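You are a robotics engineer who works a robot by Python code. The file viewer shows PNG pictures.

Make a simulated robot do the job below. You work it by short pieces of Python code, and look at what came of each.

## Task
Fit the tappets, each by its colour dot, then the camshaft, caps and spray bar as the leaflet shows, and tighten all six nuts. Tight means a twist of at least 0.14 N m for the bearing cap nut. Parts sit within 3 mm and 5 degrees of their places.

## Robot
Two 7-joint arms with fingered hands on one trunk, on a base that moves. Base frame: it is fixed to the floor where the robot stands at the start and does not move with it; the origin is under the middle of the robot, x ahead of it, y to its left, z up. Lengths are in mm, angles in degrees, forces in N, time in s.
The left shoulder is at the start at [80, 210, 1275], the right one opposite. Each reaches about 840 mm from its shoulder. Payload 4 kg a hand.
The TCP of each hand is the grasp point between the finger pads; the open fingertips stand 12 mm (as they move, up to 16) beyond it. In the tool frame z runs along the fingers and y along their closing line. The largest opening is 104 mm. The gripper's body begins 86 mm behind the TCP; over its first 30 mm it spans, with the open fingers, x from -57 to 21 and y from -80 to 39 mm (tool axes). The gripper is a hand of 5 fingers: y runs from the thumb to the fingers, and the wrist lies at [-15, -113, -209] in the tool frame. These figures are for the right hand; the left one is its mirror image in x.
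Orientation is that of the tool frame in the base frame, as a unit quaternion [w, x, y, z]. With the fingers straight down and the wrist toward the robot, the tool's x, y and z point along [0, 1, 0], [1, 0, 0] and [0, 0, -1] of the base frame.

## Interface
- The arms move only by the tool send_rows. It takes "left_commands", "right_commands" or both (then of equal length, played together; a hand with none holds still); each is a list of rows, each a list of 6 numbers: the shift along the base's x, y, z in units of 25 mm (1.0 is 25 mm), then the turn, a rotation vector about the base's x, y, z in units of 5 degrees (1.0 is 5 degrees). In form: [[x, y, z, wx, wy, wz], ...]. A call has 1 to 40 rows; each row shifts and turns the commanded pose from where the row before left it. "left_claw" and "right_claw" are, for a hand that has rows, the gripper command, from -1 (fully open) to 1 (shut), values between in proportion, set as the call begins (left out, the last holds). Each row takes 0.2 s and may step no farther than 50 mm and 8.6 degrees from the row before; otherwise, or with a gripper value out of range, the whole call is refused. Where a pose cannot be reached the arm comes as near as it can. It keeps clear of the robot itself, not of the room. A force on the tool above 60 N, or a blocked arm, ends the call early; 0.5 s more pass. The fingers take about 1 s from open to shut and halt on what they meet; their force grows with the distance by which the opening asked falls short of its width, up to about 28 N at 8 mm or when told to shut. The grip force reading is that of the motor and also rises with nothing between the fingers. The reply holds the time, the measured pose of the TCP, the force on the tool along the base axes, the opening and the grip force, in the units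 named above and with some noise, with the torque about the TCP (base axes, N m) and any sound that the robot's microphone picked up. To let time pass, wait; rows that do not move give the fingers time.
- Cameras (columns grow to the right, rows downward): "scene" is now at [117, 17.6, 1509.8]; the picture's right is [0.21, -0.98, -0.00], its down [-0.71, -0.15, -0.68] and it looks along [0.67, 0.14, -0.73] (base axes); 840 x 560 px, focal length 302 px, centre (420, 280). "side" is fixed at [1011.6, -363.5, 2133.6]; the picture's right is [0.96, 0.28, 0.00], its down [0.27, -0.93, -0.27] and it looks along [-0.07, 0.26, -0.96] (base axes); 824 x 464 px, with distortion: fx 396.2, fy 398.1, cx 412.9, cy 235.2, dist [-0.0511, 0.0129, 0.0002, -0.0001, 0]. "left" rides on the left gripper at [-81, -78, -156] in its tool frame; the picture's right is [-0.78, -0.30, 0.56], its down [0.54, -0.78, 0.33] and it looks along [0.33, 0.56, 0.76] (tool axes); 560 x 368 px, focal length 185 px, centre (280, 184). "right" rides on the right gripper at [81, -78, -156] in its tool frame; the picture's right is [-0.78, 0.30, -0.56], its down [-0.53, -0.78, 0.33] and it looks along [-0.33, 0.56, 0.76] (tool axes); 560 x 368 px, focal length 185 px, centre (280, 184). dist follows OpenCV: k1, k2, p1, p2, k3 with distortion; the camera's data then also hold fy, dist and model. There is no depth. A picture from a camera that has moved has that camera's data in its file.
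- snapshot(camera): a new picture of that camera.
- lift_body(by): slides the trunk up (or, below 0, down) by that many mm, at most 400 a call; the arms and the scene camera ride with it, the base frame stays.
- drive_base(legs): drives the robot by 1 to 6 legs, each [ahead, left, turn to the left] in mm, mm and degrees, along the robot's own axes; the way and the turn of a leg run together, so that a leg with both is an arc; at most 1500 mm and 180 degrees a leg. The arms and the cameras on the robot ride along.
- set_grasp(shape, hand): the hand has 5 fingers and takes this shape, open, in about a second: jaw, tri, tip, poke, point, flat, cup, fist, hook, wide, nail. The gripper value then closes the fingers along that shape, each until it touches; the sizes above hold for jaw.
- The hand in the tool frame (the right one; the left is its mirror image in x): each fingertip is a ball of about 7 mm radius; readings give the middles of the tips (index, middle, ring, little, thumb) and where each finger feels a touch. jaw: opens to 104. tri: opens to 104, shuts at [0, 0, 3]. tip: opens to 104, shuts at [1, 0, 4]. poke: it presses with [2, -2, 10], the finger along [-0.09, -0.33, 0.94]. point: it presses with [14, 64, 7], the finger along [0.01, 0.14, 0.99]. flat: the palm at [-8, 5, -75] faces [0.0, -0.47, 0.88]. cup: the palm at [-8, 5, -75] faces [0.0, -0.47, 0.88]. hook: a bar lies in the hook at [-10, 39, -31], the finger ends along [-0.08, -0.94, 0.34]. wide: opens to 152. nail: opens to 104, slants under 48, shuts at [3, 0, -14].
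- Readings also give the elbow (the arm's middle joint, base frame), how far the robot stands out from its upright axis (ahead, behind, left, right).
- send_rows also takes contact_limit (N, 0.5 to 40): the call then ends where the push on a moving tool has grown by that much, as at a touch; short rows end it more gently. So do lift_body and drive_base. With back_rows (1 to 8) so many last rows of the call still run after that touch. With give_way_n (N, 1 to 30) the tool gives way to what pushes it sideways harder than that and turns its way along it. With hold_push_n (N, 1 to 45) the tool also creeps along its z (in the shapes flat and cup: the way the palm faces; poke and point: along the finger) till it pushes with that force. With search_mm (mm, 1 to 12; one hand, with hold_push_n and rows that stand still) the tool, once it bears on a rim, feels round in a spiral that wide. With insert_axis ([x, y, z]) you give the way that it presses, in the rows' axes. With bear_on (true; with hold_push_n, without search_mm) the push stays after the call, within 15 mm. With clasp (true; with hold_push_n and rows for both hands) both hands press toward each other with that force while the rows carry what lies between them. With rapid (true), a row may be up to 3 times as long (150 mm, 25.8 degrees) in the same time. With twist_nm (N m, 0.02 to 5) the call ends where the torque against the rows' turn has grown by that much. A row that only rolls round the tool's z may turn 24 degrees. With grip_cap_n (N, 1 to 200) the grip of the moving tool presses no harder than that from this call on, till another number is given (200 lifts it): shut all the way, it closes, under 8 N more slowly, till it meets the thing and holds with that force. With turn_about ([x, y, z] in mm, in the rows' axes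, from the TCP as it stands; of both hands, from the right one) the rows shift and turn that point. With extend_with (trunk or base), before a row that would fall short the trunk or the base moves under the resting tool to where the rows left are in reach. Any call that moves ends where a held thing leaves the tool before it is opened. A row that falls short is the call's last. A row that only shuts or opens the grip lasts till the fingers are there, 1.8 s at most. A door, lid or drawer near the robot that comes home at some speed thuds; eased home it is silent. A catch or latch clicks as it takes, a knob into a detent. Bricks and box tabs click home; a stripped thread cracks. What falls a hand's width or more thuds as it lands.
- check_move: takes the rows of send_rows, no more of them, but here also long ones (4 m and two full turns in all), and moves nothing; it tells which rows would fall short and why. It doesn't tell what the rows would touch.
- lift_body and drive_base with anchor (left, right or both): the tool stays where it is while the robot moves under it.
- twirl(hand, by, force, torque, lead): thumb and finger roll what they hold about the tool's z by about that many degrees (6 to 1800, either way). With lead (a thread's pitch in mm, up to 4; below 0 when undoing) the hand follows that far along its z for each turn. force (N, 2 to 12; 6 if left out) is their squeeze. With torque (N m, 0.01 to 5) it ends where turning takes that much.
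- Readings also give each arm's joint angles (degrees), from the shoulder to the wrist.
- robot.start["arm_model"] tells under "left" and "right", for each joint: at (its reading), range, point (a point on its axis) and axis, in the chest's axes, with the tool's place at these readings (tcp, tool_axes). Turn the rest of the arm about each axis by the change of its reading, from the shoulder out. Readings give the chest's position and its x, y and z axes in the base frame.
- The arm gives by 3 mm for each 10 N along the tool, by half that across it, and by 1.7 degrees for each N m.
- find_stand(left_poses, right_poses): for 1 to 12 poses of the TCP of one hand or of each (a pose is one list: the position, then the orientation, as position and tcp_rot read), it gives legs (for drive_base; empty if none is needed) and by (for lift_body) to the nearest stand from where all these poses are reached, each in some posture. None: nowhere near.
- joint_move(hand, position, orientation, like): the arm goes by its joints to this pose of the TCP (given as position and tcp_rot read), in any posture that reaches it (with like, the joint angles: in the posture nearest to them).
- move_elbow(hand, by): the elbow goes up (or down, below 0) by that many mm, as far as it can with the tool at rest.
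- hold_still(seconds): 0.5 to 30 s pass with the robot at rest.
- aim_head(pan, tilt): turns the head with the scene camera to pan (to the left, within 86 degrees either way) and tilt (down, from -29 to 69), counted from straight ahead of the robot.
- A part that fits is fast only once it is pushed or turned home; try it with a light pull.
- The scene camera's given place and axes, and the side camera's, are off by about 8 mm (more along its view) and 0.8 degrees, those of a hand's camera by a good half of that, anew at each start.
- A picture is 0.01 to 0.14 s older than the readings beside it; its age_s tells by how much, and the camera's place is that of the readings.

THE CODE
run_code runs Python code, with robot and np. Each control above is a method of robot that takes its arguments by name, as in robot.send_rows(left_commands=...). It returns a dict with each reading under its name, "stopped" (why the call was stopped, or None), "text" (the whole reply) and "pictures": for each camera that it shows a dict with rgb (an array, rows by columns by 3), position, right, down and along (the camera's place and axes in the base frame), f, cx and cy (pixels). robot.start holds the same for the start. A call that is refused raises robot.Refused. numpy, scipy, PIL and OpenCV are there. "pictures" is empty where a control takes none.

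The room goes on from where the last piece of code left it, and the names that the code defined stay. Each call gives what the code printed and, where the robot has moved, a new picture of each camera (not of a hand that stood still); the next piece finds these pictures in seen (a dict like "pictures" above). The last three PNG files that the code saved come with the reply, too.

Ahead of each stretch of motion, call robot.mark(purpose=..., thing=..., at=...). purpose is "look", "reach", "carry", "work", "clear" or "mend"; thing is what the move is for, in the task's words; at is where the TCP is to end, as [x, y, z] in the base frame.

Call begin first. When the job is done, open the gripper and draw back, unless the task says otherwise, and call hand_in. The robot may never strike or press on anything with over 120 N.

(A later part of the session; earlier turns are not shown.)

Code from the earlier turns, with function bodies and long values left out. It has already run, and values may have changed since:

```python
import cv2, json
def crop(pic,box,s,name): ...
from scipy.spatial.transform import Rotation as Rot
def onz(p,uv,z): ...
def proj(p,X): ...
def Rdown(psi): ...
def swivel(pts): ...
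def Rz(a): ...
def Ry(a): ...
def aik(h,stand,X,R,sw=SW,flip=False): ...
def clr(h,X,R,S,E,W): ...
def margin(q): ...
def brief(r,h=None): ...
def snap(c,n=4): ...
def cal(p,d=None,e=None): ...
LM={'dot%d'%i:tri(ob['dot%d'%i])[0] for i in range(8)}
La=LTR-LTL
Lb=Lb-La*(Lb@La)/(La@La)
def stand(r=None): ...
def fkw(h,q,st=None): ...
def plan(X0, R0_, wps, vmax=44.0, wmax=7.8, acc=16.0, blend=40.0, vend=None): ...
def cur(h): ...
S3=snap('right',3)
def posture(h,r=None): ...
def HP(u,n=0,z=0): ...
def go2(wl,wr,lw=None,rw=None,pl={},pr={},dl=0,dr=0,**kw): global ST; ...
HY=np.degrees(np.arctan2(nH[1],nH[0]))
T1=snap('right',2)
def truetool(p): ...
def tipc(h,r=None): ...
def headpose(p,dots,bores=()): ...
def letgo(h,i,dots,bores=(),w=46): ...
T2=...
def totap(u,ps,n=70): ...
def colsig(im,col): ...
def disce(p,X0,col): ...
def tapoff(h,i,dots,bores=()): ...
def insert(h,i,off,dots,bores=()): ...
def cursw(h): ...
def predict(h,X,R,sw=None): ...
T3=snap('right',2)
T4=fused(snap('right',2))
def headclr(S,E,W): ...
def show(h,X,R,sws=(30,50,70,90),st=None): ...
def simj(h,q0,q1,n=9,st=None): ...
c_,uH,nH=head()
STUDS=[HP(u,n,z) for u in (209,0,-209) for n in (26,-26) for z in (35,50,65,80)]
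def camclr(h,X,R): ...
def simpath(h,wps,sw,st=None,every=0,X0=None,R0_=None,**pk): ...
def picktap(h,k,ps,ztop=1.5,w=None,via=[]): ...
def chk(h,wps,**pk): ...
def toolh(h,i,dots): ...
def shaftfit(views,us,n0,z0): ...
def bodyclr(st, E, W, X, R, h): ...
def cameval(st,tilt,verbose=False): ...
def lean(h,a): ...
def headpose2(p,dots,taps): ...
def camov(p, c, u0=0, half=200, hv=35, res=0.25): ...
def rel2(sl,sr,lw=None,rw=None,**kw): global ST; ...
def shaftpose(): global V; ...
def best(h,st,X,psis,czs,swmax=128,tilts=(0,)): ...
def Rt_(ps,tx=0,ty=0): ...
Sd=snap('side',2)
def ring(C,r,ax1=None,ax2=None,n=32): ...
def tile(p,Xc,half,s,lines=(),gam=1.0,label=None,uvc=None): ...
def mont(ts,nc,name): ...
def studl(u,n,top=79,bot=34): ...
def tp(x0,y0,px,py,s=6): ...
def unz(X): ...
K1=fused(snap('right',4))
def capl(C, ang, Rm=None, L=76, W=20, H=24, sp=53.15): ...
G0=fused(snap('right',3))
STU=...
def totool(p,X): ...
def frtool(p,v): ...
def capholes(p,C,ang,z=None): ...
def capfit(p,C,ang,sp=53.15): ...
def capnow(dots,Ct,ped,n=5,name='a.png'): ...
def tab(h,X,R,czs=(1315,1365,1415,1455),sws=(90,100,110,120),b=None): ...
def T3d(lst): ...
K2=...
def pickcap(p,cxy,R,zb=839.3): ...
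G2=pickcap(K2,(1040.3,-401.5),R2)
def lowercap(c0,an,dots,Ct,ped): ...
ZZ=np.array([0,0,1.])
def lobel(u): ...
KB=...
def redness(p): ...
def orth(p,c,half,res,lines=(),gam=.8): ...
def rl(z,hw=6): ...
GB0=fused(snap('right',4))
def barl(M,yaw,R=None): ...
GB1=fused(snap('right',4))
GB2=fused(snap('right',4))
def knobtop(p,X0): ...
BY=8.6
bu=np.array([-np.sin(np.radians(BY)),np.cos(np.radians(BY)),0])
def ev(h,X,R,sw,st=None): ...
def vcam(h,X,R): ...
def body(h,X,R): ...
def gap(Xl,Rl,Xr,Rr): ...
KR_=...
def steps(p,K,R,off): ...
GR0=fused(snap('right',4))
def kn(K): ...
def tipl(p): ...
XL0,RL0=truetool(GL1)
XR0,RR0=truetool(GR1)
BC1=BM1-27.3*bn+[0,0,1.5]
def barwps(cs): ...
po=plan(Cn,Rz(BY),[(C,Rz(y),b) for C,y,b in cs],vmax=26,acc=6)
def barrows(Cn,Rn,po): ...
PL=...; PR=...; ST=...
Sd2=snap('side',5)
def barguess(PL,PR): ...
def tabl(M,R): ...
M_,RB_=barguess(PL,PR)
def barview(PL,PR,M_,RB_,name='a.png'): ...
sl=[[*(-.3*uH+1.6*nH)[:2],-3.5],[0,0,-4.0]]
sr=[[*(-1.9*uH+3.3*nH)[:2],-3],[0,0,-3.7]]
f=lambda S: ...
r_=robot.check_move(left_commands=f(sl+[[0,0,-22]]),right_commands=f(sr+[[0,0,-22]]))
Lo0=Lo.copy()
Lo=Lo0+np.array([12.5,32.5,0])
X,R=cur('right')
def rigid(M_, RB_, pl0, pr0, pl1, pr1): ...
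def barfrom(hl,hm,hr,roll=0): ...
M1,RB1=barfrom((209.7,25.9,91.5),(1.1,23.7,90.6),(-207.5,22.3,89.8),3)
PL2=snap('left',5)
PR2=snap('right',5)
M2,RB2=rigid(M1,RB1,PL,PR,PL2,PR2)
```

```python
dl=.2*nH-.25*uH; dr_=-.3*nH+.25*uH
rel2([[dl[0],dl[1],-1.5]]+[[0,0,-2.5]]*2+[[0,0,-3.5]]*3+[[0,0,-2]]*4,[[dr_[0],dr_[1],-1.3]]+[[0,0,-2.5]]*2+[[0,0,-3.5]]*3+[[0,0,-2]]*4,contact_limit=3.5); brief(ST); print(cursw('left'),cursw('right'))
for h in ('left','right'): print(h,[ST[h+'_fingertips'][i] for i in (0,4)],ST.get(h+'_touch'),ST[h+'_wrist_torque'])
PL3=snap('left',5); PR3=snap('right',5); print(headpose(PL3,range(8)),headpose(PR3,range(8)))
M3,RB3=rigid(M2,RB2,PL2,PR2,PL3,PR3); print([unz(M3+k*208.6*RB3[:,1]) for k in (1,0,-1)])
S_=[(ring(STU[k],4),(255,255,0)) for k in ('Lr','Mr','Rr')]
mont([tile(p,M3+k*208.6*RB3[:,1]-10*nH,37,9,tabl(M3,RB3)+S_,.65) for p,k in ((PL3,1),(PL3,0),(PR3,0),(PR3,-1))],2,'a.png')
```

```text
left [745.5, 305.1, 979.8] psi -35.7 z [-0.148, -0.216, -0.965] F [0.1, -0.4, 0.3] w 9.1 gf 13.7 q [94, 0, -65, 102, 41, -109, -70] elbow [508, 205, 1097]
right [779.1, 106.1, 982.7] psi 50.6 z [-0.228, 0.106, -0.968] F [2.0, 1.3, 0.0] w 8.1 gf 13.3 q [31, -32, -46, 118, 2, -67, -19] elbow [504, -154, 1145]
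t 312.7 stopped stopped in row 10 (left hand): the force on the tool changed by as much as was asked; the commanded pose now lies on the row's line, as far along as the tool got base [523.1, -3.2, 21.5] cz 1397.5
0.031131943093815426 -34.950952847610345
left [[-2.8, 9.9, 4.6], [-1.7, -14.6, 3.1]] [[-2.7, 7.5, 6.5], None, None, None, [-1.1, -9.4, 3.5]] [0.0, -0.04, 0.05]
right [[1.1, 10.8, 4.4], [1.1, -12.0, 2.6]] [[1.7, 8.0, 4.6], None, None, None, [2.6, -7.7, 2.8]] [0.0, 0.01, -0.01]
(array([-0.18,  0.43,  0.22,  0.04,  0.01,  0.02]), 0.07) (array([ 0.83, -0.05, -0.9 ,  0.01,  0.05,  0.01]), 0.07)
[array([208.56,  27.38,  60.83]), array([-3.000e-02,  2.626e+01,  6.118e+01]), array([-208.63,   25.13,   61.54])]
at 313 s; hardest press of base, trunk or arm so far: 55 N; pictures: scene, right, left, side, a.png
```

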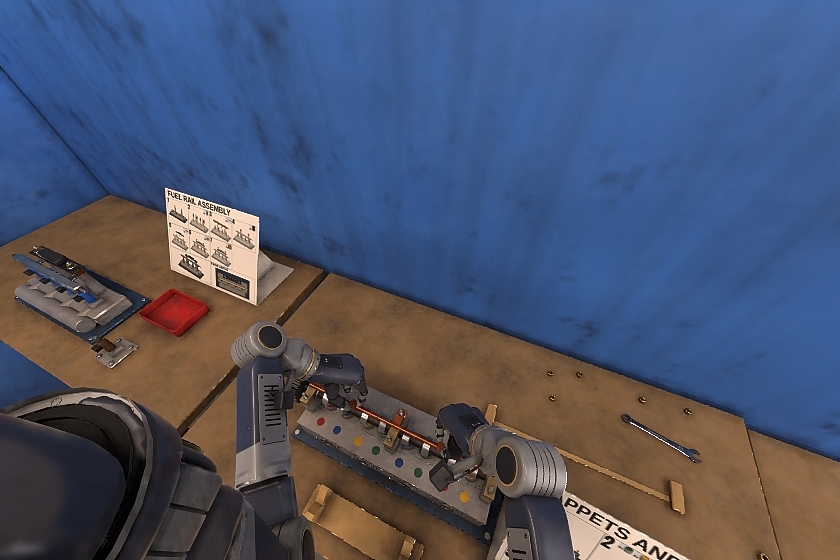

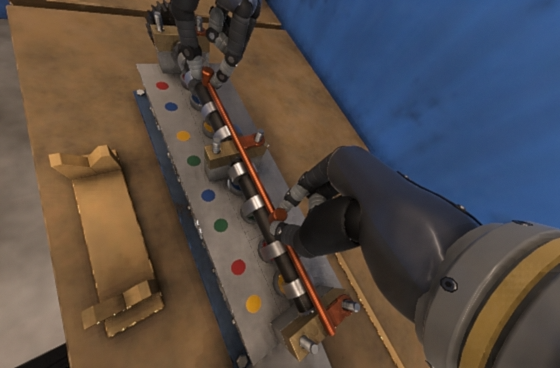

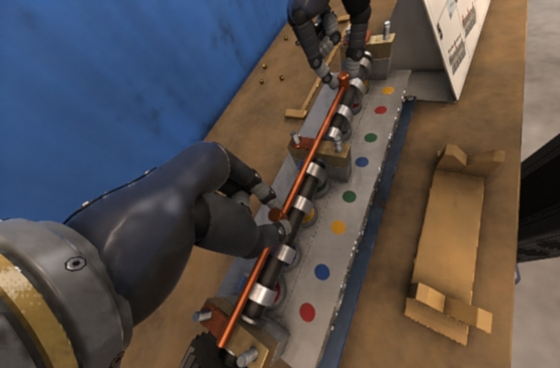

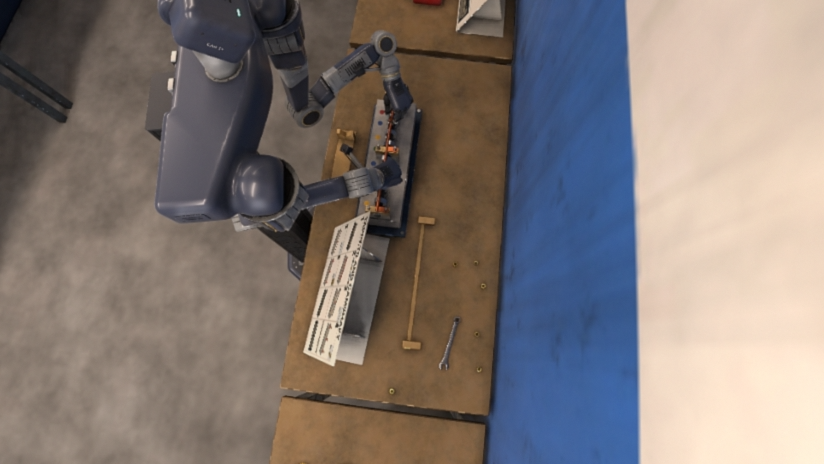

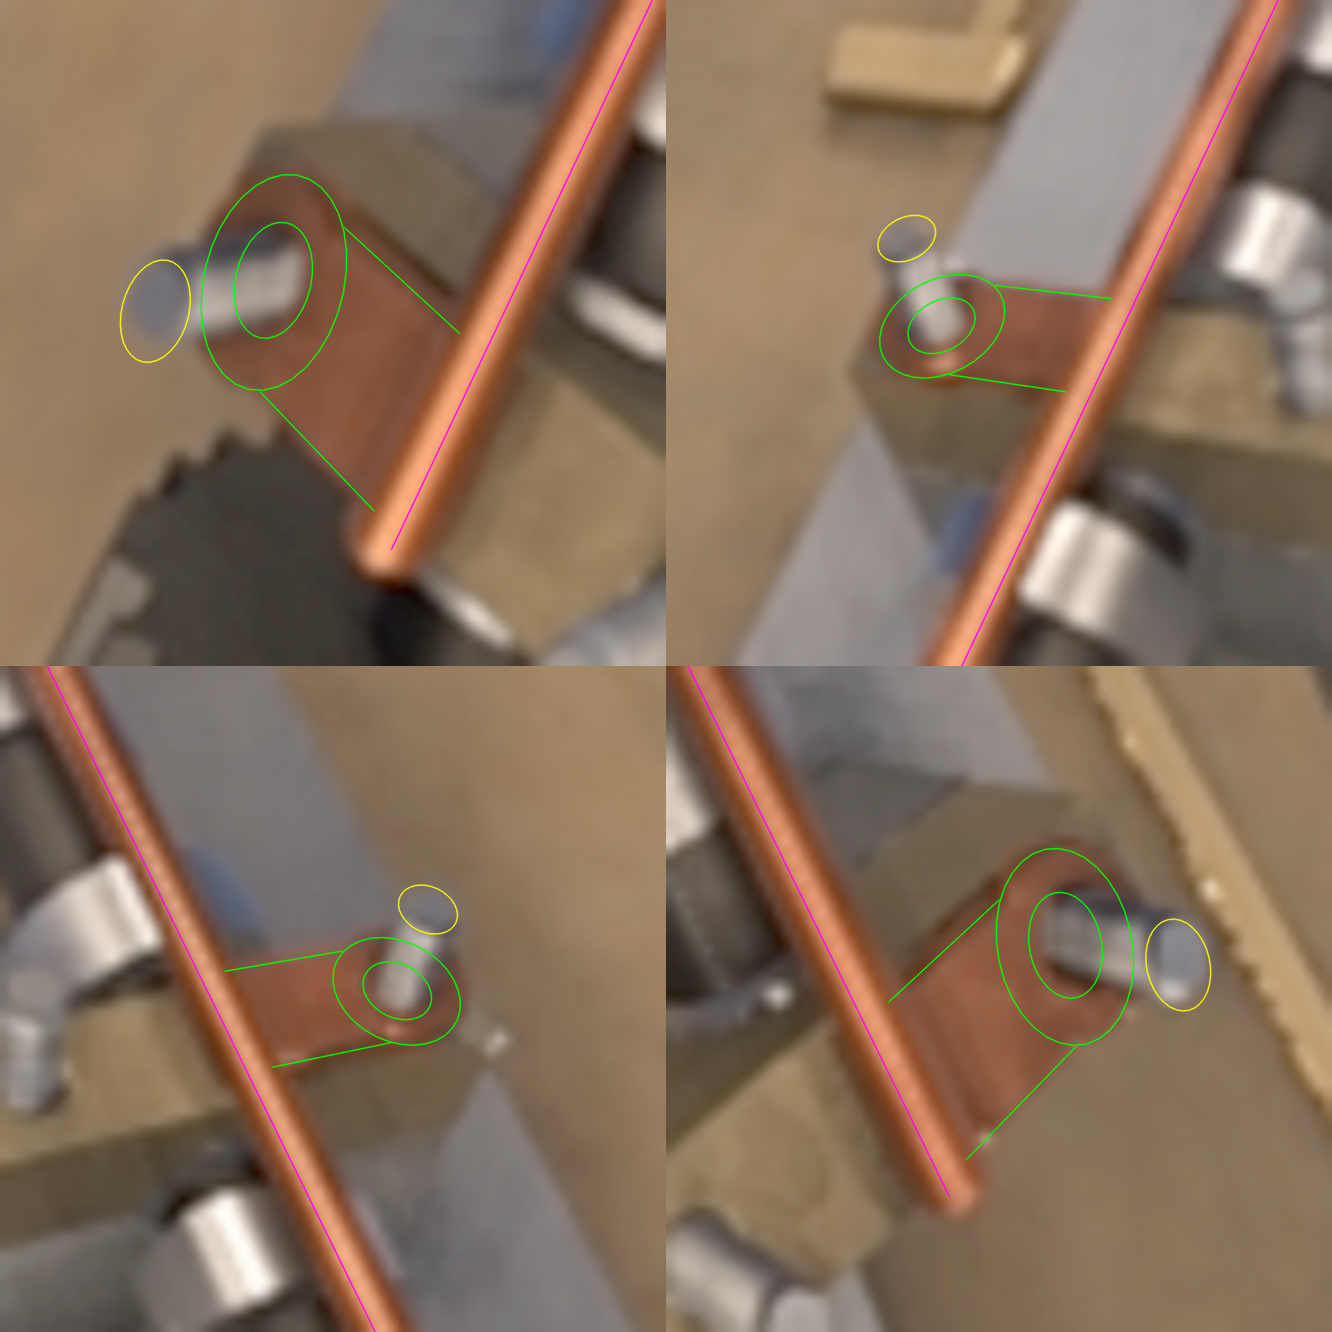

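```python
LIM=np.array(robot.start['arm_model']['right']['range'])
def jac(h,q,st):
    X,R,_=fkw(h,q,st); J=np.zeros((6,7))
    for i in range(7):
        q2=np.array(q,float); q2[i]+=.01; X2,R2,_=fkw(h,q2,st); J[:3,i]=(X2-X)/1000/np.radians(.01); J[3:,i]=Rot.from_matrix(R2@R.T).as_rotvec()/np.radians(.01)
    return X,R,J
def swq(h,q,st): return (1 if h=='right' else -1)*swivel(fkw(h,q,st)[2])
def dls(h,q,poses,st,Wt=np.ones(7),sub=2,lam=1e-3,verbose=False):
    q=np.array(q,float); out=[]; Xp,Rp,_=fkw(h,q,st); lim=np.array(robot.start['arm_model'][h]['range'])
    for X1,R1 in poses:
        for s in range(1,sub+1):
            t=s/sub; Xt=Xp+(X1-Xp)*t; Rt=Rot.from_rotvec(Rot.from_matrix(R1@Rp.T).as_rotvec()*t).as_matrix()@Rp
            for it in range(2):
                X,R,J=jac(h,q,st); e=np.r_[(Xt-X)/1000,Rot.from_matrix(Rt@R.T).as_rotvec()]; Wi=np.diag(1/Wt)
                q=np.clip(q+np.degrees(Wi@J.T@np.linalg.solve(J@Wi@J.T+lam**2*np.eye(6),e)),lim[:,0]+1,lim[:,1]-1)
        Xp,Rp=X1,R1; out.append(q.copy())
    return np.array(out)
st97=(523.1,-3.2,21.5,1397.); st15=(523.1,-3.2,21.5,1316.)
def trip(h,q0,wps,st,**pk): X,R,_=fkw(h,q0,st); return (h,q0,plan(X,R,wps,**pk),st)
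offR=Rz(BY).T@(XR0-BC1); offL=Rz(BY).T@(XL0-BC1)
TR={'F right':(('right',[91,67,-131,68,132,-37,-74],[(C+R@offR,R@Rz(-BY)@RR0) for C,R in po],st97),[32,-31,-50,122,-1,-72,-16]),
'F left':(('left',[-13,34,-63,52,49,-35,-2],[(C+R@offL,R@Rz(-BY)@RL0) for C,R in po],st97),[93,4,-66,106,46,-111,-63]),
'A':(trip('right',[48,64,-99,30,122,-74,-124],[([1128,-145.5,914],Rt_(115.1,0,-6),40),([1060,20,1000],Rt_(60,0,-6),100),(HP(-185,120,135),Rt_(HY+8,0,-6),60),(HP(-208.7,1.3,128),Rt_(HY,0,-6),14),(HP(-208.7,1.3,114),Rt_(HY,0,-6))],st15),[4,81,-118,137,48,-112,146]),
'C':(trip('right',[-26,84,-115,96,55,-97,143],[(HP(-60,110,135),Rt_(HY+8,0,0),90),([1010,-60,990],Rt_(62,0,4),100),([975,-270,935],Rt_(103,0,8),60),([934,-337,905],Rt_(109,0,8),22),([934,-337,880],Rt_(109,0,8))],st97),[82,68,-129,49,-51,74,50]),
'D':(trip('right',[78,62,-129,39,-51,74,46],[([943,-330,913],Rt_(109,0,8),35),([985,-240,950],Rt_(95,0,8),60),([1005,-40,1000],Rt_(50,0,8),100),(HP(130,85,130),Rt_(HY+4,0,8),80),(HP(209,0,109),Rt_(HY,0,8))],st97),[-56,74,-102,37,51,-78,120]),
'E':(trip('right',[-59,68,-101,28,48,-72,120],[([727,414,1018],Rt_(HY,0,8),25),(HP(120,90,125),Rt_(HY,6,4),80),(HP(-230,175,75),Rt_(9,18,0),100),([971,-182,924],Rt_(9,18,0),30),([971,-182,887],Rt_(9,18,0))],st97),[79,68,-134,94,37,-40,63])}
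for k,(a,q1) in TR.items():
    Q=dls(*a); print(k,'sim',np.round(Q[-1]).astype(int),'real',q1,'sw',[round(swq(a[0],q,a[3])) for q in Q[::3]],round(swq(a[0],q1,a[3])))
```

```text
F right sim [  -3   98 -146  126  163   53  -25] real [32, -31, -50, 122, -1, -72, -16] sw [112, 115, 121, 133, 138, 138, 137, 134] -34
F left sim [  93    5  -68  106   46 -110  -62] real [93, 4, -66, 106, 46, -111, -63] sw [41, 38, 33, 29, 27, 23, 14, 8] 4
A sim [   6   78 -116  137   47 -114  143] real [4, 81, -118, 137, 48, -112, 146] sw [91, 91, 99, 117, 99, 88, 84] 92
C sim [  78   72 -142   49  -35   69   46] real [82, 68, -129, 49, -51, 74, 50] sw [104, 114, 132, 133, 128, 132, 133] 118
D sim [ -57   82 -124   39   73  -71  124] real [-56, 74, -102, 37, 51, -78, 120] sw [118, 115, 112, 129, 140, 136, 129, 123, 121] 96
E sim [  67   78 -145   94   34  -32   84] real [79, 68, -134, 94, 37, -40, 63] sw [95, 93, 93, 95, 102, 113, 125] 104
at 313 s; hardest press of base, trunk or arm so far: 55 N; pictures: none, as the robot has not moved
```

```python
NV={'KB':KB,'GB0':GB0,'GB1':GB1,'GB2':GB2,'K1':K1,'G0':G0,'K2':K2,'G2':G2,'KR_':KR_,'GR0':GR0,'S3':S3,'T1':T1,'T2':T2,'T3':T3,'T4':T4}
def hexl(C,ang,af=13,h=8):
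    t=np.radians(ang+30+60*np.arange(7)); P=np.array(C)+af/np.sqrt(3)*np.c_[np.cos(t),np.sin(t),0*t]; return [P,(P-[0,0,h],(255,0,255))]
for n in ('N1','N2','N3','N4','N5','N6'):
    o=[]
    for k,p in NV.items():
        q=cal(p); v=LM[n]-q['position']; uv=proj(q,LM[n])[0]
        if v@q['along']>0 and 8<uv[0]<552 and 8<uv[1]<360: o.append((k,round(np.linalg.norm(v)),np.round(uv).astype(int).tolist()))
    print(n,np.round(LM[n]),o)
sel=[('N1','GB0'),('N1','G0'),('N1','T1'),('N2','GB0'),('N2','KB'),('N3','GB0'),('N3','T1'),('N4','T1'),('N4','T2'),('N5','S3'),('N6','G2'),('N6','K2')]
mont([cv2.putText(orth(NV[k],LM[n],21,0.125,[],.6),n+k,(3,14),0,.5,(255,255,0)) for n,k in sel],4,'a.png')
```

```text
N1 [1075.  -67.  830.] [('KB', 274, [245, 95]), ('GB0', 240, [257, 76]), ('GB1', 241, [257, 79]), ('GB2', 250, [254, 84]), ('K1', 276, [273, 160]), ('G0', 248, [288, 151]), ('KR_', 361, [284, 112]), ('GR0', 333, [293, 94]), ('T4', 219, [206, 196])]
N2 [1141.  -44.  830.] [('KB', 318, [263, 54]), ('GB0', 291, [275, 32]), ('GB1', 291, [275, 35]), ('GB2', 299, [271, 42]), ('K1', 301, [303, 189]), ('G0', 275, [320, 184]), ('KR_', 410, [309, 102]), ('GR0', 385, [320, 85]), ('T1', 212, [46, 301]), ('T4', 246, [200, 140])]
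N3 [1183. -112.  830.] [('KB', 341, [310, 78]), ('GB0', 317, [327, 63]), ('GB1', 318, [326, 65]), ('GB2', 326, [321, 70]), ('K1', 268, [294, 239]), ('G0', 241, [314, 239]), ('KR_', 402, [339, 129]), ('GR0', 378, [353, 115]), ('T1', 207, [174, 236]), ('T4', 283, [256, 138])]
N4 [1200. -268.  830.] [('KB', 387, [370, 142]), ('GB0', 368, [390, 136]), ('GB1', 369, [389, 137]), ('GB2', 376, [383, 139]), ('KR_', 378, [383, 199]), ('GR0', 353, [404, 192]), ('S3', 186, [10, 195]), ('T1', 272, [300, 225]), ('T4', 367, [330, 167])]
N5 [1232. -371.  830.] [('KB', 460, [404, 168]), ('GB0', 446, [425, 165]), ('GB1', 446, [424, 166]), ('GB2', 452, [417, 166]), ('KR_', 414, [425, 251]), ('GR0', 392, [452, 251]), ('S3', 193, [198, 157]), ('T1', 352, [343, 209]), ('T2', 209, [178, 223]), ('T3', 222, [47, 235]), ('T4', 455, [361, 172])]
N6 [ 988. -507.  830.] [('KB', 463, [397, 316]), ('GB0', 443, [429, 332]), ('GB1', 445, [428, 333]), ('GB2', 450, [420, 327]), ('K2', 255, [223, 142]), ('G2', 231, [234, 125]), ('T1', 491, [421, 357]), ('T3', 302, [321, 257]), ('T4', 514, [417, 301])]
at 313 s; hardest press of base, trunk or arm so far: 55 N; pictures: a.png
```

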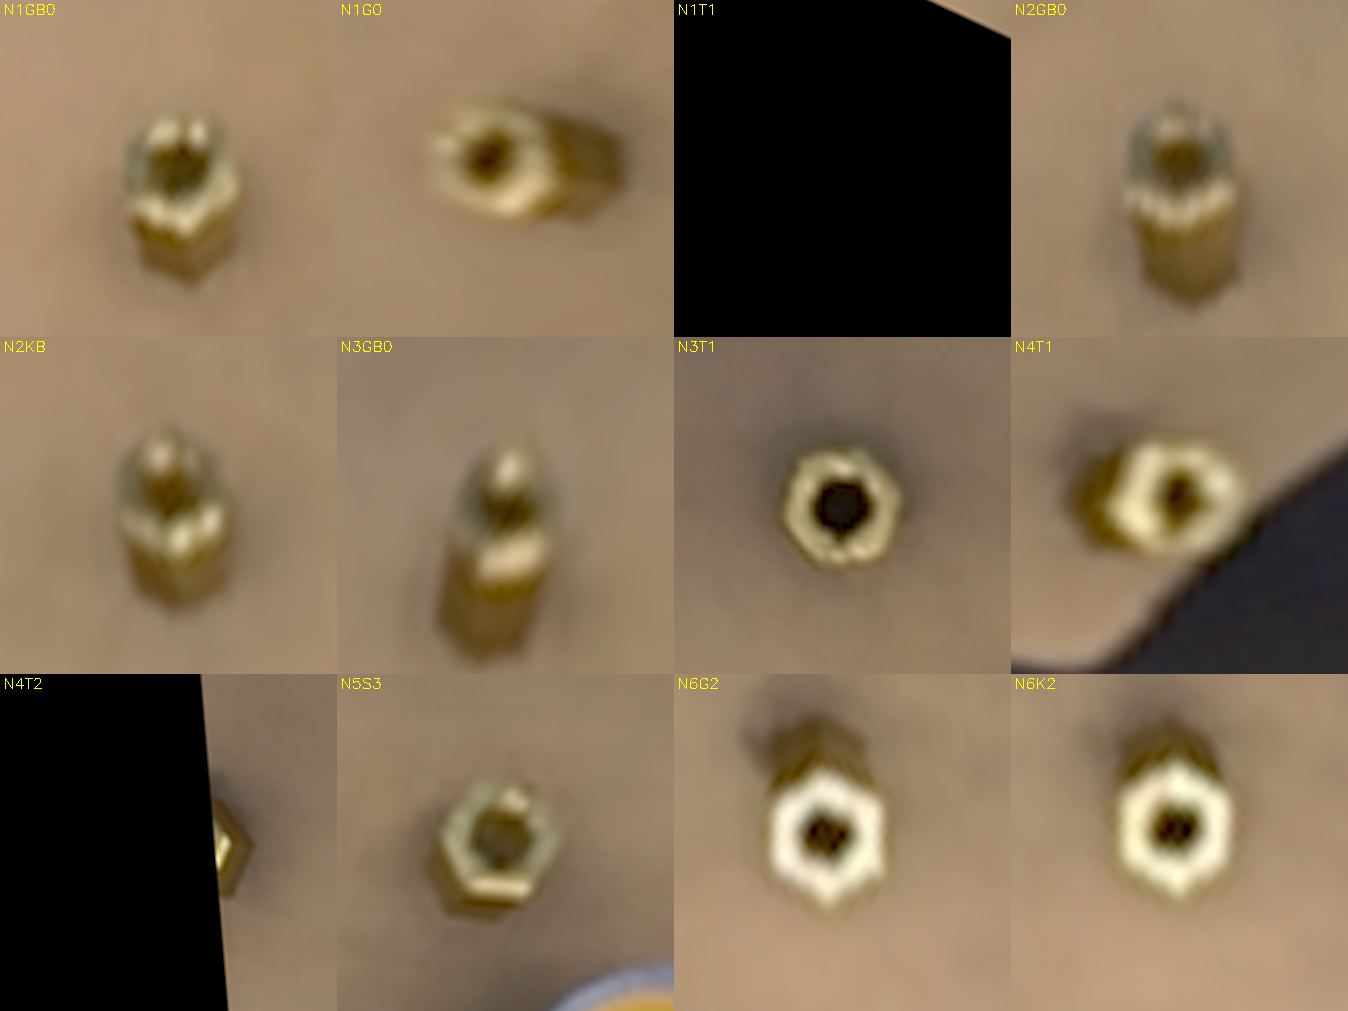

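```python
NA={'N1':-21,'N2':-21,'N3':16.5,'N4':9,'N5':7,'N6':39}
def wallc(h,X,R): return round(1213-max(a@nH+r for a,r in body(h,X,R)))
st=(523.1,-3.2,21.5,1315.)
for n,pss in (('N2',(-21,-81,39)),('N3',(16.5,-43.5,-103.5,76.5)),('N4',(9,-51,-111,69)),('N5',(7,-53,-113,67)),('N6',(-21,-81,-141,-201))):
    for ps in pss:
        X=np.array([*LM[n][:2],822.]); print(n,ps,'wall',wallc('right',X,Rdown(ps)),[ev('right',X,Rdown(ps),sw,st) for sw in (100,115)])
for k in ('Lf','Lr','Mf','Mr','Rf','Rr'):
    for ps in ((50,25) if k[0]!='R' else (9,-25,-50)):
        print(k,ps,[ev('right',STU[k]-[0,0,19],Rdown(ps),sw,st) for sw in (95,110)])
for k in ('Rf','Rr'):
    for ps in (-21,-45,-70): print('left',k,ps,[ev('left',STU[k]-[0,0,19],Rdown(ps),sw,st) for sw in (30,60)])
for st2 in (st,(523.1,-3.2,9.5,1315.),(523.1,-3.2,21.5,1240.)):
    for n in ('N1','N2'): print('left',st2[2:],n,[ev('left',[*LM[n][:2],822.],Rdown(-21),sw,st2) for sw in (30,60)])
```

```text
N2 -21 wall 40 [(88, 190, 28, 153, 248, [35, 65, -119, 66, 32, -60, 109]), (117, 190, 17, 154, 248, [30, 72, -130, 66, 40, -55, 117])]
N2 -81 wall -24 [(85, 284, 27, 180, 363, [9, 64, -108, 29, 62, -84, 136]), (101, 284, 26, 189, 363, [7, 67, -121, 29, 77, -80, 138])]
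N2 39 wall 25 [(73, 211, 28, 218, 173, [51, 65, -119, 66, 62, -19, 20]), (110, 211, 18, 218, 173, [46, 72, -129, 66, 60, -12, 34])]
N3 16.5 wall -4 [(68, 224, 30, 246, 233, [54, 65, -117, 62, 44, -25, 50]), (106, 224, 19, 248, 233, [49, 72, -128, 62, 43, -19, 65])]
N3 -43.5 wall 15 [(86, 246, 33, 206, 329, [34, 65, -114, 53, 41, -65, 113]), (112, 246, 21, 211, 329, [30, 71, -126, 53, 52, -60, 118])]
N3 -103.5 wall -80 [None, None]
N3 76.5 wall 2 [(71, 255, 24, 286, 285, [42, 64, -107, 26, 137, -53, -94]), (89, 255, 10, 292, 285, [41, 67, -121, 26, 154, -51, -97])]
N4 9 wall 6 [(45, 223, 33, 312, 316, [68, 65, -114, 53, 73, -20, 13]), (78, 223, 21, 316, 316, [64, 71, -126, 53, 82, -13, 18])]
N4 -51 wall 8 [(68, 259, 34, 281, 390, [51, 65, -113, 50, 39, -57, 104]), (101, 259, 21, 286, 390, [48, 70, -126, 50, 50, -53, 109])]
N4 -111 wall -77 [None, None]
N4 69 wall 8 [None, None]
N5 7 wall -9 [(42, 244, 23, 307, 406, [62, 64, -106, 25, 120, -27, -41]), (64, 244, 23, 310, 406, [61, 66, -120, 25, 139, -24, -46])]
N5 -53 wall -12 [(61, 284, 28, 298, 468, [52, 64, -108, 30, 47, -46, 85]), (84, 284, 25, 303, 468, [50, 67, -122, 30, 59, -43, 88])]
N5 -113 wall -94 [None, None]
N5 67 wall -8 [None, None]
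N6 -21 wall 264 [(-45, 15, -10, 319, 387, [117, 65, -121, 71, 58, -19, 21]), (-41, 15, -4, 319, 387, [111, 73, -131, 71, 52, -12, 40])]
N6 -81 wall 200 [(-33, 88, 7, 319, 447, [100, 66, -121, 73, 29, -61, 111]), (-10, 88, 13, 319, 447, [94, 73, -132, 73, 36, -57, 120])]
N6 -141 wall 170 [(22, 176, 30, 316, 566, [77, 64, -111, 41, 61, -85, 141]), (46, 176, 23, 318, 566, [74, 69, -124, 41, 74, -80, 143])]
N6 -201 wall 160 [None, None]
Lf 50 [(134, 351, 45, 160, 159, [-43, 78, -102, 59, 47, -68, 88]), (162, 351, 32, 160, 159, [-45, 85, -115, 59, 58, -62, 93])]
Lf 25 [(145, 389, 34, 160, 159, [-53, 78, -100, 45, 51, -81, 104]), (166, 389, 33, 160, 159, [-55, 83, -114, 45, 65, -76, 107])]
Lr 50 [(130, 341, 45, 147, 131, [-38, 78, -102, 56, 48, -63, 82]), (157, 341, 32, 147, 131, [-40, 85, -115, 56, 59, -58, 87])]
Lr 25 [(138, 383, 38, 140, 136, [-48, 78, -100, 43, 51, -77, 99]), (160, 383, 33, 140, 136, [-50, 83, -114, 43, 64, -72, 102])]
Mf 50 [(103, 160, 32, 160, 159, [-12, 79, -115, 111, 33, -81, 109]), (132, 160, 24, 160, 159, [-18, 90, -123, 111, 39, -74, 119])]
Mf 25 [(127, 184, 20, 160, 159, [-23, 79, -112, 103, 45, -95, 130]), (161, 184, 26, 160, 159, [-28, 89, -121, 103, 54, -86, 138])]
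Mr 50 [(97, 144, 33, 147, 131, [-3, 79, -114, 108, 32, -74, 100]), (120, 144, 25, 147, 131, [-9, 90, -122, 108, 38, -67, 110])]
Mr 25 [(118, 177, 25, 140, 136, [-14, 79, -112, 101, 41, -90, 122]), (148, 177, 26, 140, 136, [-19, 89, -121, 101, 50, -82, 130])]
Rf 9 [(68, -13, 7, 154, 159, [-5, 77, -135, 135, 38, -106, 165]), (88, -13, -4, 159, 159, [-15, 87, -139, 135, 46, -97, 176])]
Rf -25 [(80, 1, 0, 153, 143, [-9, 78, -123, 124, 65, -107, -172]), (105, 1, 5, 160, 143, [-17, 89, -130, 124, 73, -95, -167])]
Rf -50 [(87, 10, 9, 154, 144, [-6, 79, -118, 117, 79, -106, -159]), (112, 10, 15, 160, 144, [-13, 89, -125, 117, 87, -93, -157])]
Rr 9 [(54, -18, 14, 137, 142, [15, 77, -132, 133, 28, -100, 144]), (63, -18, 10, 137, 142, [6, 87, -137, 133, 35, -93, 156])]
Rr -25 [(67, 0, -1, 140, 143, [5, 78, -122, 122, 57, -107, 173]), (84, 0, -7, 140, 143, [-3, 89, -128, 122, 66, -96, 179])]
Rr -50 [(80, 11, 0, 148, 145, [4, 79, -117, 114, 73, -108, -172]), (99, 11, 3, 148, 145, [-3, 90, -124, 114, 82, -95, -169])]
left Rf -21 [(132, 20, 26, 78, 159, [16, 26, -102, 120, -3, -89, 50]), (132, 20, 27, 98, 159, [5, 51, -109, 120, 12, -87, 76])]
left Rf -45 [(135, 21, 27, 84, 159, [29, 26, -103, 120, 15, -77, 19]), (135, 21, 27, 85, 159, [18, 51, -109, 120, 22, -68, 45])]
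left Rf -70 [(132, 19, 32, 81, 159, [27, 26, -91, 115, 38, -77, -15]), (132, 19, 32, 85, 159, [22, 51, -103, 115, 47, -59, 5])]
left Rr -21 [(104, 28, 30, 73, 132, [13, 26, -89, 114, 3, -85, 41]), (104, 28, 33, 92, 132, [9, 51, -102, 114, 16, -80, 66])]
left Rr -45 [(120, 34, 34, 75, 131, [21, 26, -86, 113, 22, -76, 10]), (120, 34, 34, 84, 131, [18, 51, -101, 113, 31, -65, 34])]
left Rr -70 [(131, 37, 37, 66, 137, [17, 28, -75, 107, 43, -78, -22]), (131, 37, 40, 85, 137, [20, 52, -95, 107, 55, -59, -6])]
left (21.5, 1315.0) N1 [(76, 139, 17, 50, 158, [-43, 53, -33, 19, 16, -34, 19]), (87, 139, 17, 64, 158, [-39, 57, -65, 19, 38, -31, 27])]
left (21.5, 1315.0) N2 [None, None]
left (9.5, 1315.0) N1 [(96, 139, 39, 37, 158, [-23, 42, -40, 41, 10, -43, 27]), (110, 139, 39, 68, 158, [-16, 51, -74, 41, 26, -40, 42])]
left (9.5, 1315.0) N2 [(117, 205, 13, 92, 201, [-28, 55, -32, 15, 21, -31, 12]), (131, 205, 13, 106, 201, [-25, 58, -64, 15, 45, -29, 18])]
left (21.5, 1240.0) N1 [(96, 139, 37, 0, 158, [-36, 52, -36, 39, 15, -50, 21]), (107, 139, 37, 32, 158, [-29, 59, -69, 39, 36, -45, 33])]
left (21.5, 1240.0) N2 [(101, 205, 1, 77, 201, [-43, 69, -30, 3, 28, -34, 3]), (107, 205, 1, 86, 201, [-42, 69, -60, 3, 57, -33, 4])]
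at 313 s; hardest press of base, trunk or arm so far: 55 N; pictures: none, as the robot has not moved
```

```python
def pathrep(h,Q,st,every=2):
    out=[]
    for i,q in enumerate(Q):
        X,R,p=fkw(h,q,st); ca,ch=clr(h,X,R,p[1],p[3][None],p[5]); o=(ca[0],ch,margin(q),abs(q[5]),headclr(p[1],p[3],p[5]),camclr(h,X,R),wallc(h,X,R),np.linalg.norm(np.array(STUDS)-X,axis=1).min()); out.append(o)
        if every and (i%every==0 or i==len(Q)-1): print(i,np.round(X).astype(int),'tilt %.0f sw %.0f'%(np.degrees(np.arccos(min(1,-R[2,2]))),swq(h,q,st)),np.round(q).astype(int),np.round(o).astype(int))
    m=np.round(np.min(out,0)).astype(int); print('rows',len(Q),'min arm,hand,margin,|q6|,head,cam,wall,stud',m); return m
def simd(h,wps,every=0,q0=None,st=None,**pk):
    st=st or stand(); q0=ST[h+'_joint angles'] if q0 is None else q0; X,R,_=fkw(h,q0,st); Q=dls(h,q0,plan(X,R,wps,**pk),st); return pathrep(h,Q,st,every),Q
Xl,Rl=cur('left'); Xr,Rr=cur('right')
wl=[(Xl+[0,0,60],Rl,35),([690,470,1085],Rt_(-15,0,-8),80),([620,620,1105],Rt_(5,0,0))]
m,Ql=simd('left',wl,3)
wr=[(Xr+[0,0,55],Rr,30),(Xr+[25,30,110],Rz(-12)@Rr)]
m,Qr=simd('right',wr,2)
for Xt,ps in (([1150,-100,1000],-40),([1020,60,1080],-10),([930,150,1100],10)):
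    qt=aik('right',stand(),np.array(Xt,float),Rdown(ps),[102])[0][0]; print(Xt,ps,np.round(qt))
    pathrep('right',[Qr[-1]*(1-t)+qt*t for t in np.linspace(0,1,11)],stand(),1)
```

```text
0 [744 308 991] tilt 15 sw 2 [  94    2  -66  103   43 -109  -67] [313 350   6 109 131 181 354 105]
3 [ 723  371 1058] tilt 12 sw 16 [  92   17  -59  109   59 -111  -53] [389 416   4 111 182 237 366  85]
6 [ 680  489 1087] tilt 7 sw 23 [  95   30  -48  101   64 -108  -53] [426 531   7 108 229 273 393 131]
9 [ 632  595 1102] tilt 1 sw 25 [  97   40  -41   89   63 -101  -56] [435 606  10 101 266 309 428 231]
11 [ 620  620 1105] tilt 0 sw 26 [ 97  42 -40  86  63 -99 -56] [435 623  10  99 273 318 436 256]
rows 12 min arm,hand,margin,|q6|,head,cam,wall,stud [313 350   4  99 131 181 354  84]
0 [778 107 991] tilt 14 sw -34 [ 31 -31 -47 119   1 -69 -18] [ 64  41  28  69 149 190 351 104]
2 [ 785  113 1050] tilt 15 sw -28 [ 37 -26 -61 126  -5 -81  -7] [109  77  21  81 186 245 343 118]
4 [ 802  133 1087] tilt 15 sw -22 [ 54 -19 -87 127 -12 -89   9] [117 113  20  89 179 272 323 130]
5 [ 804  136 1093] tilt 15 sw -22 [ 58 -20 -91 126 -14 -90   9] [119 119  21  90 179 275 321 133]
rows 6 min arm,hand,margin,|q6|,head,cam,wall,stud [ 64  41  20  69 149 190 321 104]
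[1150, -100, 1000] -40 [  41.   78. -115.   77.   45.  -76.  116.]
0 [ 804  136 1093] tilt 15 sw -22 [ 58 -20 -91 126 -14 -90   9] [119 119  21  90 179 275 321 133]
1 [ 803  143 1065] tilt 16 sw -12 [ 57 -11 -93 121  -8 -89  20] [ 90 113  26  89 157 248 319 106]
2 [ 806  141 1033] tilt 17 sw -1 [ 55  -1 -96 117  -2 -87  31] [ 61 101  28  87 141 218 314  87]
3 [816 128 999] tilt 18 sw 11 [ 53   9 -98 112   4 -86  41] [ 33  86  29  86 133 188 305  89]
4 [835 106 968] tilt 20 sw 24 [  52   19 -101  107   10  -84   52] [  9  72  31  84 130 159 288 103]
5 [865  78 942] tilt 21 sw 37 [  50   29 -103  102   15  -83   62] [ -8  64  32  83 123 138 264  86]
6 [906  44 925] tilt 21 sw 52 [  48   38 -105   97   21  -81   73] [ 17  70  34  81 123 144 231  97]
7 [957   7 919] tilt 19 sw 66 [  46   48 -108   92   27  -80   84] [ 63  92  35  80 133 159 191 140]
8 [1017  -31  929] tilt 15 sw 79 [  45   58 -110   87   33  -79   94] [112 129  36  79 163 197 145 201]
9 [1083  -67  956] tilt 9 sw 91 [  43   68 -112   82   39  -77  105] [160 176  35  77 208 260  97 273]
10 [1150  -99 1001] tilt 0 sw 102 [  41   78 -115   77   45  -76  116] [211 230  32  76 266 338  50 347]
rows 11 min arm,hand,margin,|q6|,head,cam,wall,stud [ -8  64  21  76 123 138  50  86]
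[1020, 60, 1080] -10 [  26.   88. -111.  102.   48.  -85.  117.]
0 [ 804  136 1093] tilt 15 sw -22 [ 58 -20 -91 126 -14 -90   9] [119 119  21  90 179 275 321 133]
1 [ 801  140 1077] tilt 15 sw -11 [ 55 -10 -93 124  -8 -89  20] [ 94 115  23  89 160 260 322 117]
2 [ 800  139 1058] tilt 15 sw 1 [ 52   1 -95 121  -2 -89  31] [ 67 107  26  89 151 243 322 104]
3 [ 804  132 1040] tilt 16 sw 14 [ 49  12 -97 119   5 -88  42] [ 28  98  27  88 151 226 319  98]
4 [ 815  120 1023] tilt 16 sw 27 [ 45  23 -99 117  11 -88  53] [ -7  88  27  88 159 210 309 103]
5 [ 833  106 1011] tilt 16 sw 40 [  42   34 -101  114   17  -87   63] [ -1  82  28  87 170 198 293 105]
6 [ 860   91 1005] tilt 15 sw 54 [  39   44 -103  112   23  -87   74] [ 49  82  28  87 179 189 270  97]
7 [ 894   77 1007] tilt 14 sw 67 [  36   55 -105  109   29  -86   85] [104  91  29  86 191 189 241 106]
8 [ 933   67 1020] tilt 11 sw 79 [  32   66 -107  107   36  -86   96] [131 111  29  86 207 204 207 135]
9 [ 977   61 1044] tilt 6 sw 91 [  29   77 -109  104   42  -85  107] [163 141  30  85 230 237 172 177]
10 [1020   60 1081] tilt 0 sw 102 [  26   88 -111  102   48  -85  117] [198 178  30  85 261 283 138 229]
rows 11 min arm,hand,margin,|q6|,head,cam,wall,stud [ -7  82  21  85 151 189 138  97]
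[930, 150, 1100] 10 [  10.   90. -109.  105.   50.  -85.  115.]
0 [ 804  136 1093] tilt 15 sw -22 [ 58 -20 -91 126 -14 -90   9] [119 119  21  90 179 275 321 133]
1 [ 794  143 1078] tilt 15 sw -10 [ 54  -9 -93 124  -8 -89  20] [ 96 117  23  89 162 261 329 116]
2 [ 787  144 1062] tilt 15 sw 2 [ 49   2 -95 122  -1 -89  30] [ 64 113  25  89 153 247 335 102]
3 [ 784  140 1046] tilt 15 sw 15 [ 44  13 -97 120   5 -89  41] [ 22 107  26  89 152 232 338  94]
4 [ 787  133 1032] tilt 15 sw 28 [ 39  24 -98 118  11 -88  52] [-14 102  27  88 159 218 335  91]
5 [ 798  126 1023] tilt 15 sw 41 [  34   35 -100  116   18  -88   62] [  6  98  27  88 172 205 325  94]
6 [ 817  120 1019] tilt 14 sw 55 [  29   46 -102  114   24  -87   73] [ 64  99  28  87 185 197 307 102]
7 [ 842  118 1024] tilt 13 sw 67 [  24   57 -104  112   31  -87   83] [110 108  28  87 202 196 284 115]
8 [ 872  122 1039] tilt 10 sw 80 [  20   68 -106  109   37  -86   94] [142 124  29  86 224 202 258 135]
9 [ 902  133 1064] tilt 6 sw 91 [  15   79 -107  107   43  -86  104] [177 150  29  86 250 221 230 161]
10 [ 930  150 1100] tilt 0 sw 102 [  10   90 -109  105   50  -85  115] [215 183  30  85 278 255 206 194]
rows 11 min arm,hand,margin,|q6|,head,cam,wall,stud [-14  98  21  85 152 196 206  91]
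at 313 s; hardest press of base, trunk or arm so far: 55 N; pictures: none, as the robot has not moved
```

```python
stH=(*stand()[:3],1460.)
q0=ST['right_joint angles']; X0,R0r,_=fkw('right',q0,stH)
for d0 in ([15,40,50],[10,90,70],[0,140,70]):
    m,Qr=simd('right',[(X0+d0,Rz(-10)@R0r)],0,st=stH)
    for Xt,ps in (([1100,-20,1150],-30),([1020,100,1200],-10),([900,250,1200],10)):
        qt=aik('right',stH,np.array(Xt,float),Rdown(ps),[102])[0][0]; print('  ',d0,Xt,ps,end=' ')
        pathrep('right',[Qr[-1]*(1-t)+qt*t for t in np.linspace(0,1,21)],stH,0)
print('straight from the lifted pose')
for Xt,ps in (([1100,-20,1150],-30),([1020,100,1200],-10),([1050,40,1250],-20)):
    qt=aik('right',stH,np.array(Xt,float),Rdown(ps),[102])[0][0]; pathrep('right',[np.array(q0)*(1-t)+qt*t for t in np.linspace(0,1,21)],stH,0)
```

```text
rows 4 min arm,hand,margin,|q6|,head,cam,wall,stud [123  79  28  68 209 248 330 118]
   [15, 40, 50] [1100, -20, 1150] -30 rows 21 min arm,hand,margin,|q6|,head,cam,wall,stud [ 41 129  28  73 186 255  81 119]
   [15, 40, 50] [1020, 100, 1200] -10 rows 21 min arm,hand,margin,|q6|,head,cam,wall,stud [ 38 129  25  73 189 275 132 122]
   [15, 40, 50] [900, 250, 1200] 10 rows 21 min arm,hand,margin,|q6|,head,cam,wall,stud [ 35 129  26  73 181 244 220  83]
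rows 6 min arm,hand,margin,|q6|,head,cam,wall,stud [120  78  29  67 206 245 327 112]
   [10, 90, 70] [1100, -20, 1150] -30 rows 21 min arm,hand,margin,|q6|,head,cam,wall,stud [ 45  94  29  76 175 206  81  86]
   [10, 90, 70] [1020, 100, 1200] -10 rows 21 min arm,hand,margin,|q6|,head,cam,wall,stud [ 43 111  25  76 180 223 132  89]
   [10, 90, 70] [900, 250, 1200] 10 rows 21 min arm,hand,margin,|q6|,head,cam,wall,stud [ 38 124  26  76 170 187 219  63]
rows 7 min arm,hand,margin,|q6|,head,cam,wall,stud [119  79  29  67 205 245 329 100]
   [0, 140, 70] [1100, -20, 1150] -30 rows 21 min arm,hand,margin,|q6|,head,cam,wall,stud [ 48  76  29  73 155 169  81  50]
   [0, 140, 70] [1020, 100, 1200] -10 rows 21 min arm,hand,margin,|q6|,head,cam,wall,stud [ 43  91  25  73 162 184 132  55]
   [0, 140, 70] [900, 250, 1200] 10 rows 21 min arm,hand,margin,|q6|,head,cam,wall,stud [ 38 106  26  73 150 149 215  33]
straight from the lifted pose
rows 21 min arm,hand,margin,|q6|,head,cam,wall,stud [ 37  70  29  67 185 238  81 110]
rows 21 min arm,hand,margin,|q6|,head,cam,wall,stud [ 37  70  25  67 187 238 132 111]
rows 21 min arm,hand,margin,|q6|,head,cam,wall,stud [ 37  70  20  67 190 238 116 115]
at 313 s; hardest press of base, trunk or arm so far: 55 N; pictures: none, as the robot has not moved
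```

```python
robot.mark(purpose='clear',thing='spray bar',at=[float(v) for v in cur('right')[0]+[15,40,113]])
rel2([[0,0,0]],[[0,0,0]],lw=30,rw=30); brief(ST)
if min(ST['left_grip_width'],ST['right_grip_width'])>24:
    ST=robot.lift_body(by=63); brief(ST)
    Xl,Rl=cur('left'); Xr,Rr=cur('right')
    wl=[([705,420,1125],Rt_(-22,0,-10),80),([620,620,1175],Rt_(5,0,0))]; wr=[(Xr+[15,40,50],Rz(-10)@Rr)]
    ml,_=simd('left',wl); mr,_=simd('right',wr)
    go2(wl,wr); print(cursw('left'),cursw('right'))
    Xt=np.array([1100,-20,1150.]); qt=aik('right',stand(),Xt,Rdown(-30),[104])[0][0]; q0=np.array(ST['right_joint angles'])
    pathrep('right',[q0*(1-t)+qt*t for t in np.linspace(0,1,11)],stand(),1)
    Sx3=snap('scene',4); crop(Sx3,(280,350,540,540),5,'a.png')
```

```text
left [745.6, 306.2, 980.1] psi -35.6 z [-0.148, -0.214, -0.965] F [-0.2, -0.1, -0.6] w 28.5 gf 0.1 q [94, 0, -65, 102, 41, -108, -70] elbow [508, 205, 1097]
right [778.4, 104.7, 980.4] psi 50.6 z [-0.228, 0.104, -0.968] F [-0.3, 0.4, -0.2] w 28.3 gf 0.1 q [31, -32, -46, 117, 2, -67, -20] elbow [504, -154, 1145]
t 315.0 stopped None base [523.1, -3.2, 21.5] cz 1397.5
left [746.3, 306.3, 1042.0] psi -35.6 z [-0.15, -0.215, -0.965] F [-0.3, 0.2, 0.0] w 28.5 gf 0.2 q [99, 0, -70, 102, 41, -108, -70] elbow [506, 204, 1159]
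right [778.0, 105.2, 1043.6] psi 50.6 z [-0.228, 0.104, -0.968] F [-0.2, -0.1, 0.3] w 28.3 gf 0.1 q [31, -32, -46, 117, 2, -67, -20] elbow [506, -158, 1214]
t 316.4 stopped None base [523.1, -3.2, 21.5] cz 1460.0
rows 12 min arm,hand,margin,|q6|,head,cam,wall,stud [336 358   6  98 187 232 356 111]
rows 4 min arm,hand,margin,|q6|,head,cam,wall,stud [122  77  28  68 209 247 330 120]
left [619.7, 618.3, 1175.8] psi 4.6 z [-0.001, 0.001, -1.0] F [-0.6, -0.4, 1.0] w 28.5 gf 0.0 q [95, 41, -36, 86, 61, -102, -57] elbow [428, 380, 1223]
right [794.5, 143.7, 1094.7] psi 40.6 z [-0.203, 0.138, -0.969] F [-0.7, -0.1, 0.6] w 28.3 gf 0.0 q [42, -28, -69, 119, -14, -74, 2] elbow [529, -136, 1198]
t 319.7 stopped None base [523.1, -3.2, 21.5] cz 1459.8
22.936289267188556 -32.61364500730143
0 [ 792  145 1093] tilt 14 sw -33 [ 42 -28 -69 119 -14 -74   2] [157 127  28  74 231 275 331 127]
1 [ 807  161 1095] tilt 17 sw -19 [ 42 -16 -73 116  -7 -75  13] [133 137  31  75 209 275 313 123]
2 [ 819  170 1093] tilt 19 sw -5 [ 41  -4 -77 114   0 -76  25] [107 142  33  76 191 273 299 121]
3 [ 832  169 1087] tilt 20 sw 9 [ 40   7 -82 111   7 -77  36] [ 74 142  36  77 187 271 285 119]
4 [ 850  160 1077] tilt 20 sw 23 [ 39  19 -86 108  13 -78  48] [ 42 141  37  78 197 263 268 123]
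5 [ 874  143 1068] tilt 20 sw 37 [ 39  31 -90 106  20 -79  59] [ 51 139  36  79 214 257 246 139]
6 [ 907  118 1063] tilt 19 sw 51 [ 38  43 -94 103  27 -80  71] [ 95 141  35  80 235 257 219 163]
7 [ 948   88 1065] tilt 17 sw 65 [ 37  54 -98 100  34 -81  82] [154 153  34  81 258 271 186 173]
8 [ 996   54 1079] tilt 13 sw 79 [  36   66 -102   97   40  -82   94] [209 177  33  82 283 302 150 206]
9 [1048   18 1107] tilt 8 sw 92 [  36   78 -106   95   47  -84  105] [246 215  31  84 313 342 114 259]
10 [1100  -19 1151] tilt 0 sw 104 [  35   89 -110   92   54  -85  117] [286 263  30  85 352 395  81 327]
rows 11 min arm,hand,margin,|q6|,head,cam,wall,stud [ 42 127  28  74 187 257  81 119]
at 320 s; hardest press of base, trunk or arm so far: 55 N; pictures: scene, right, left, side, a.png
```

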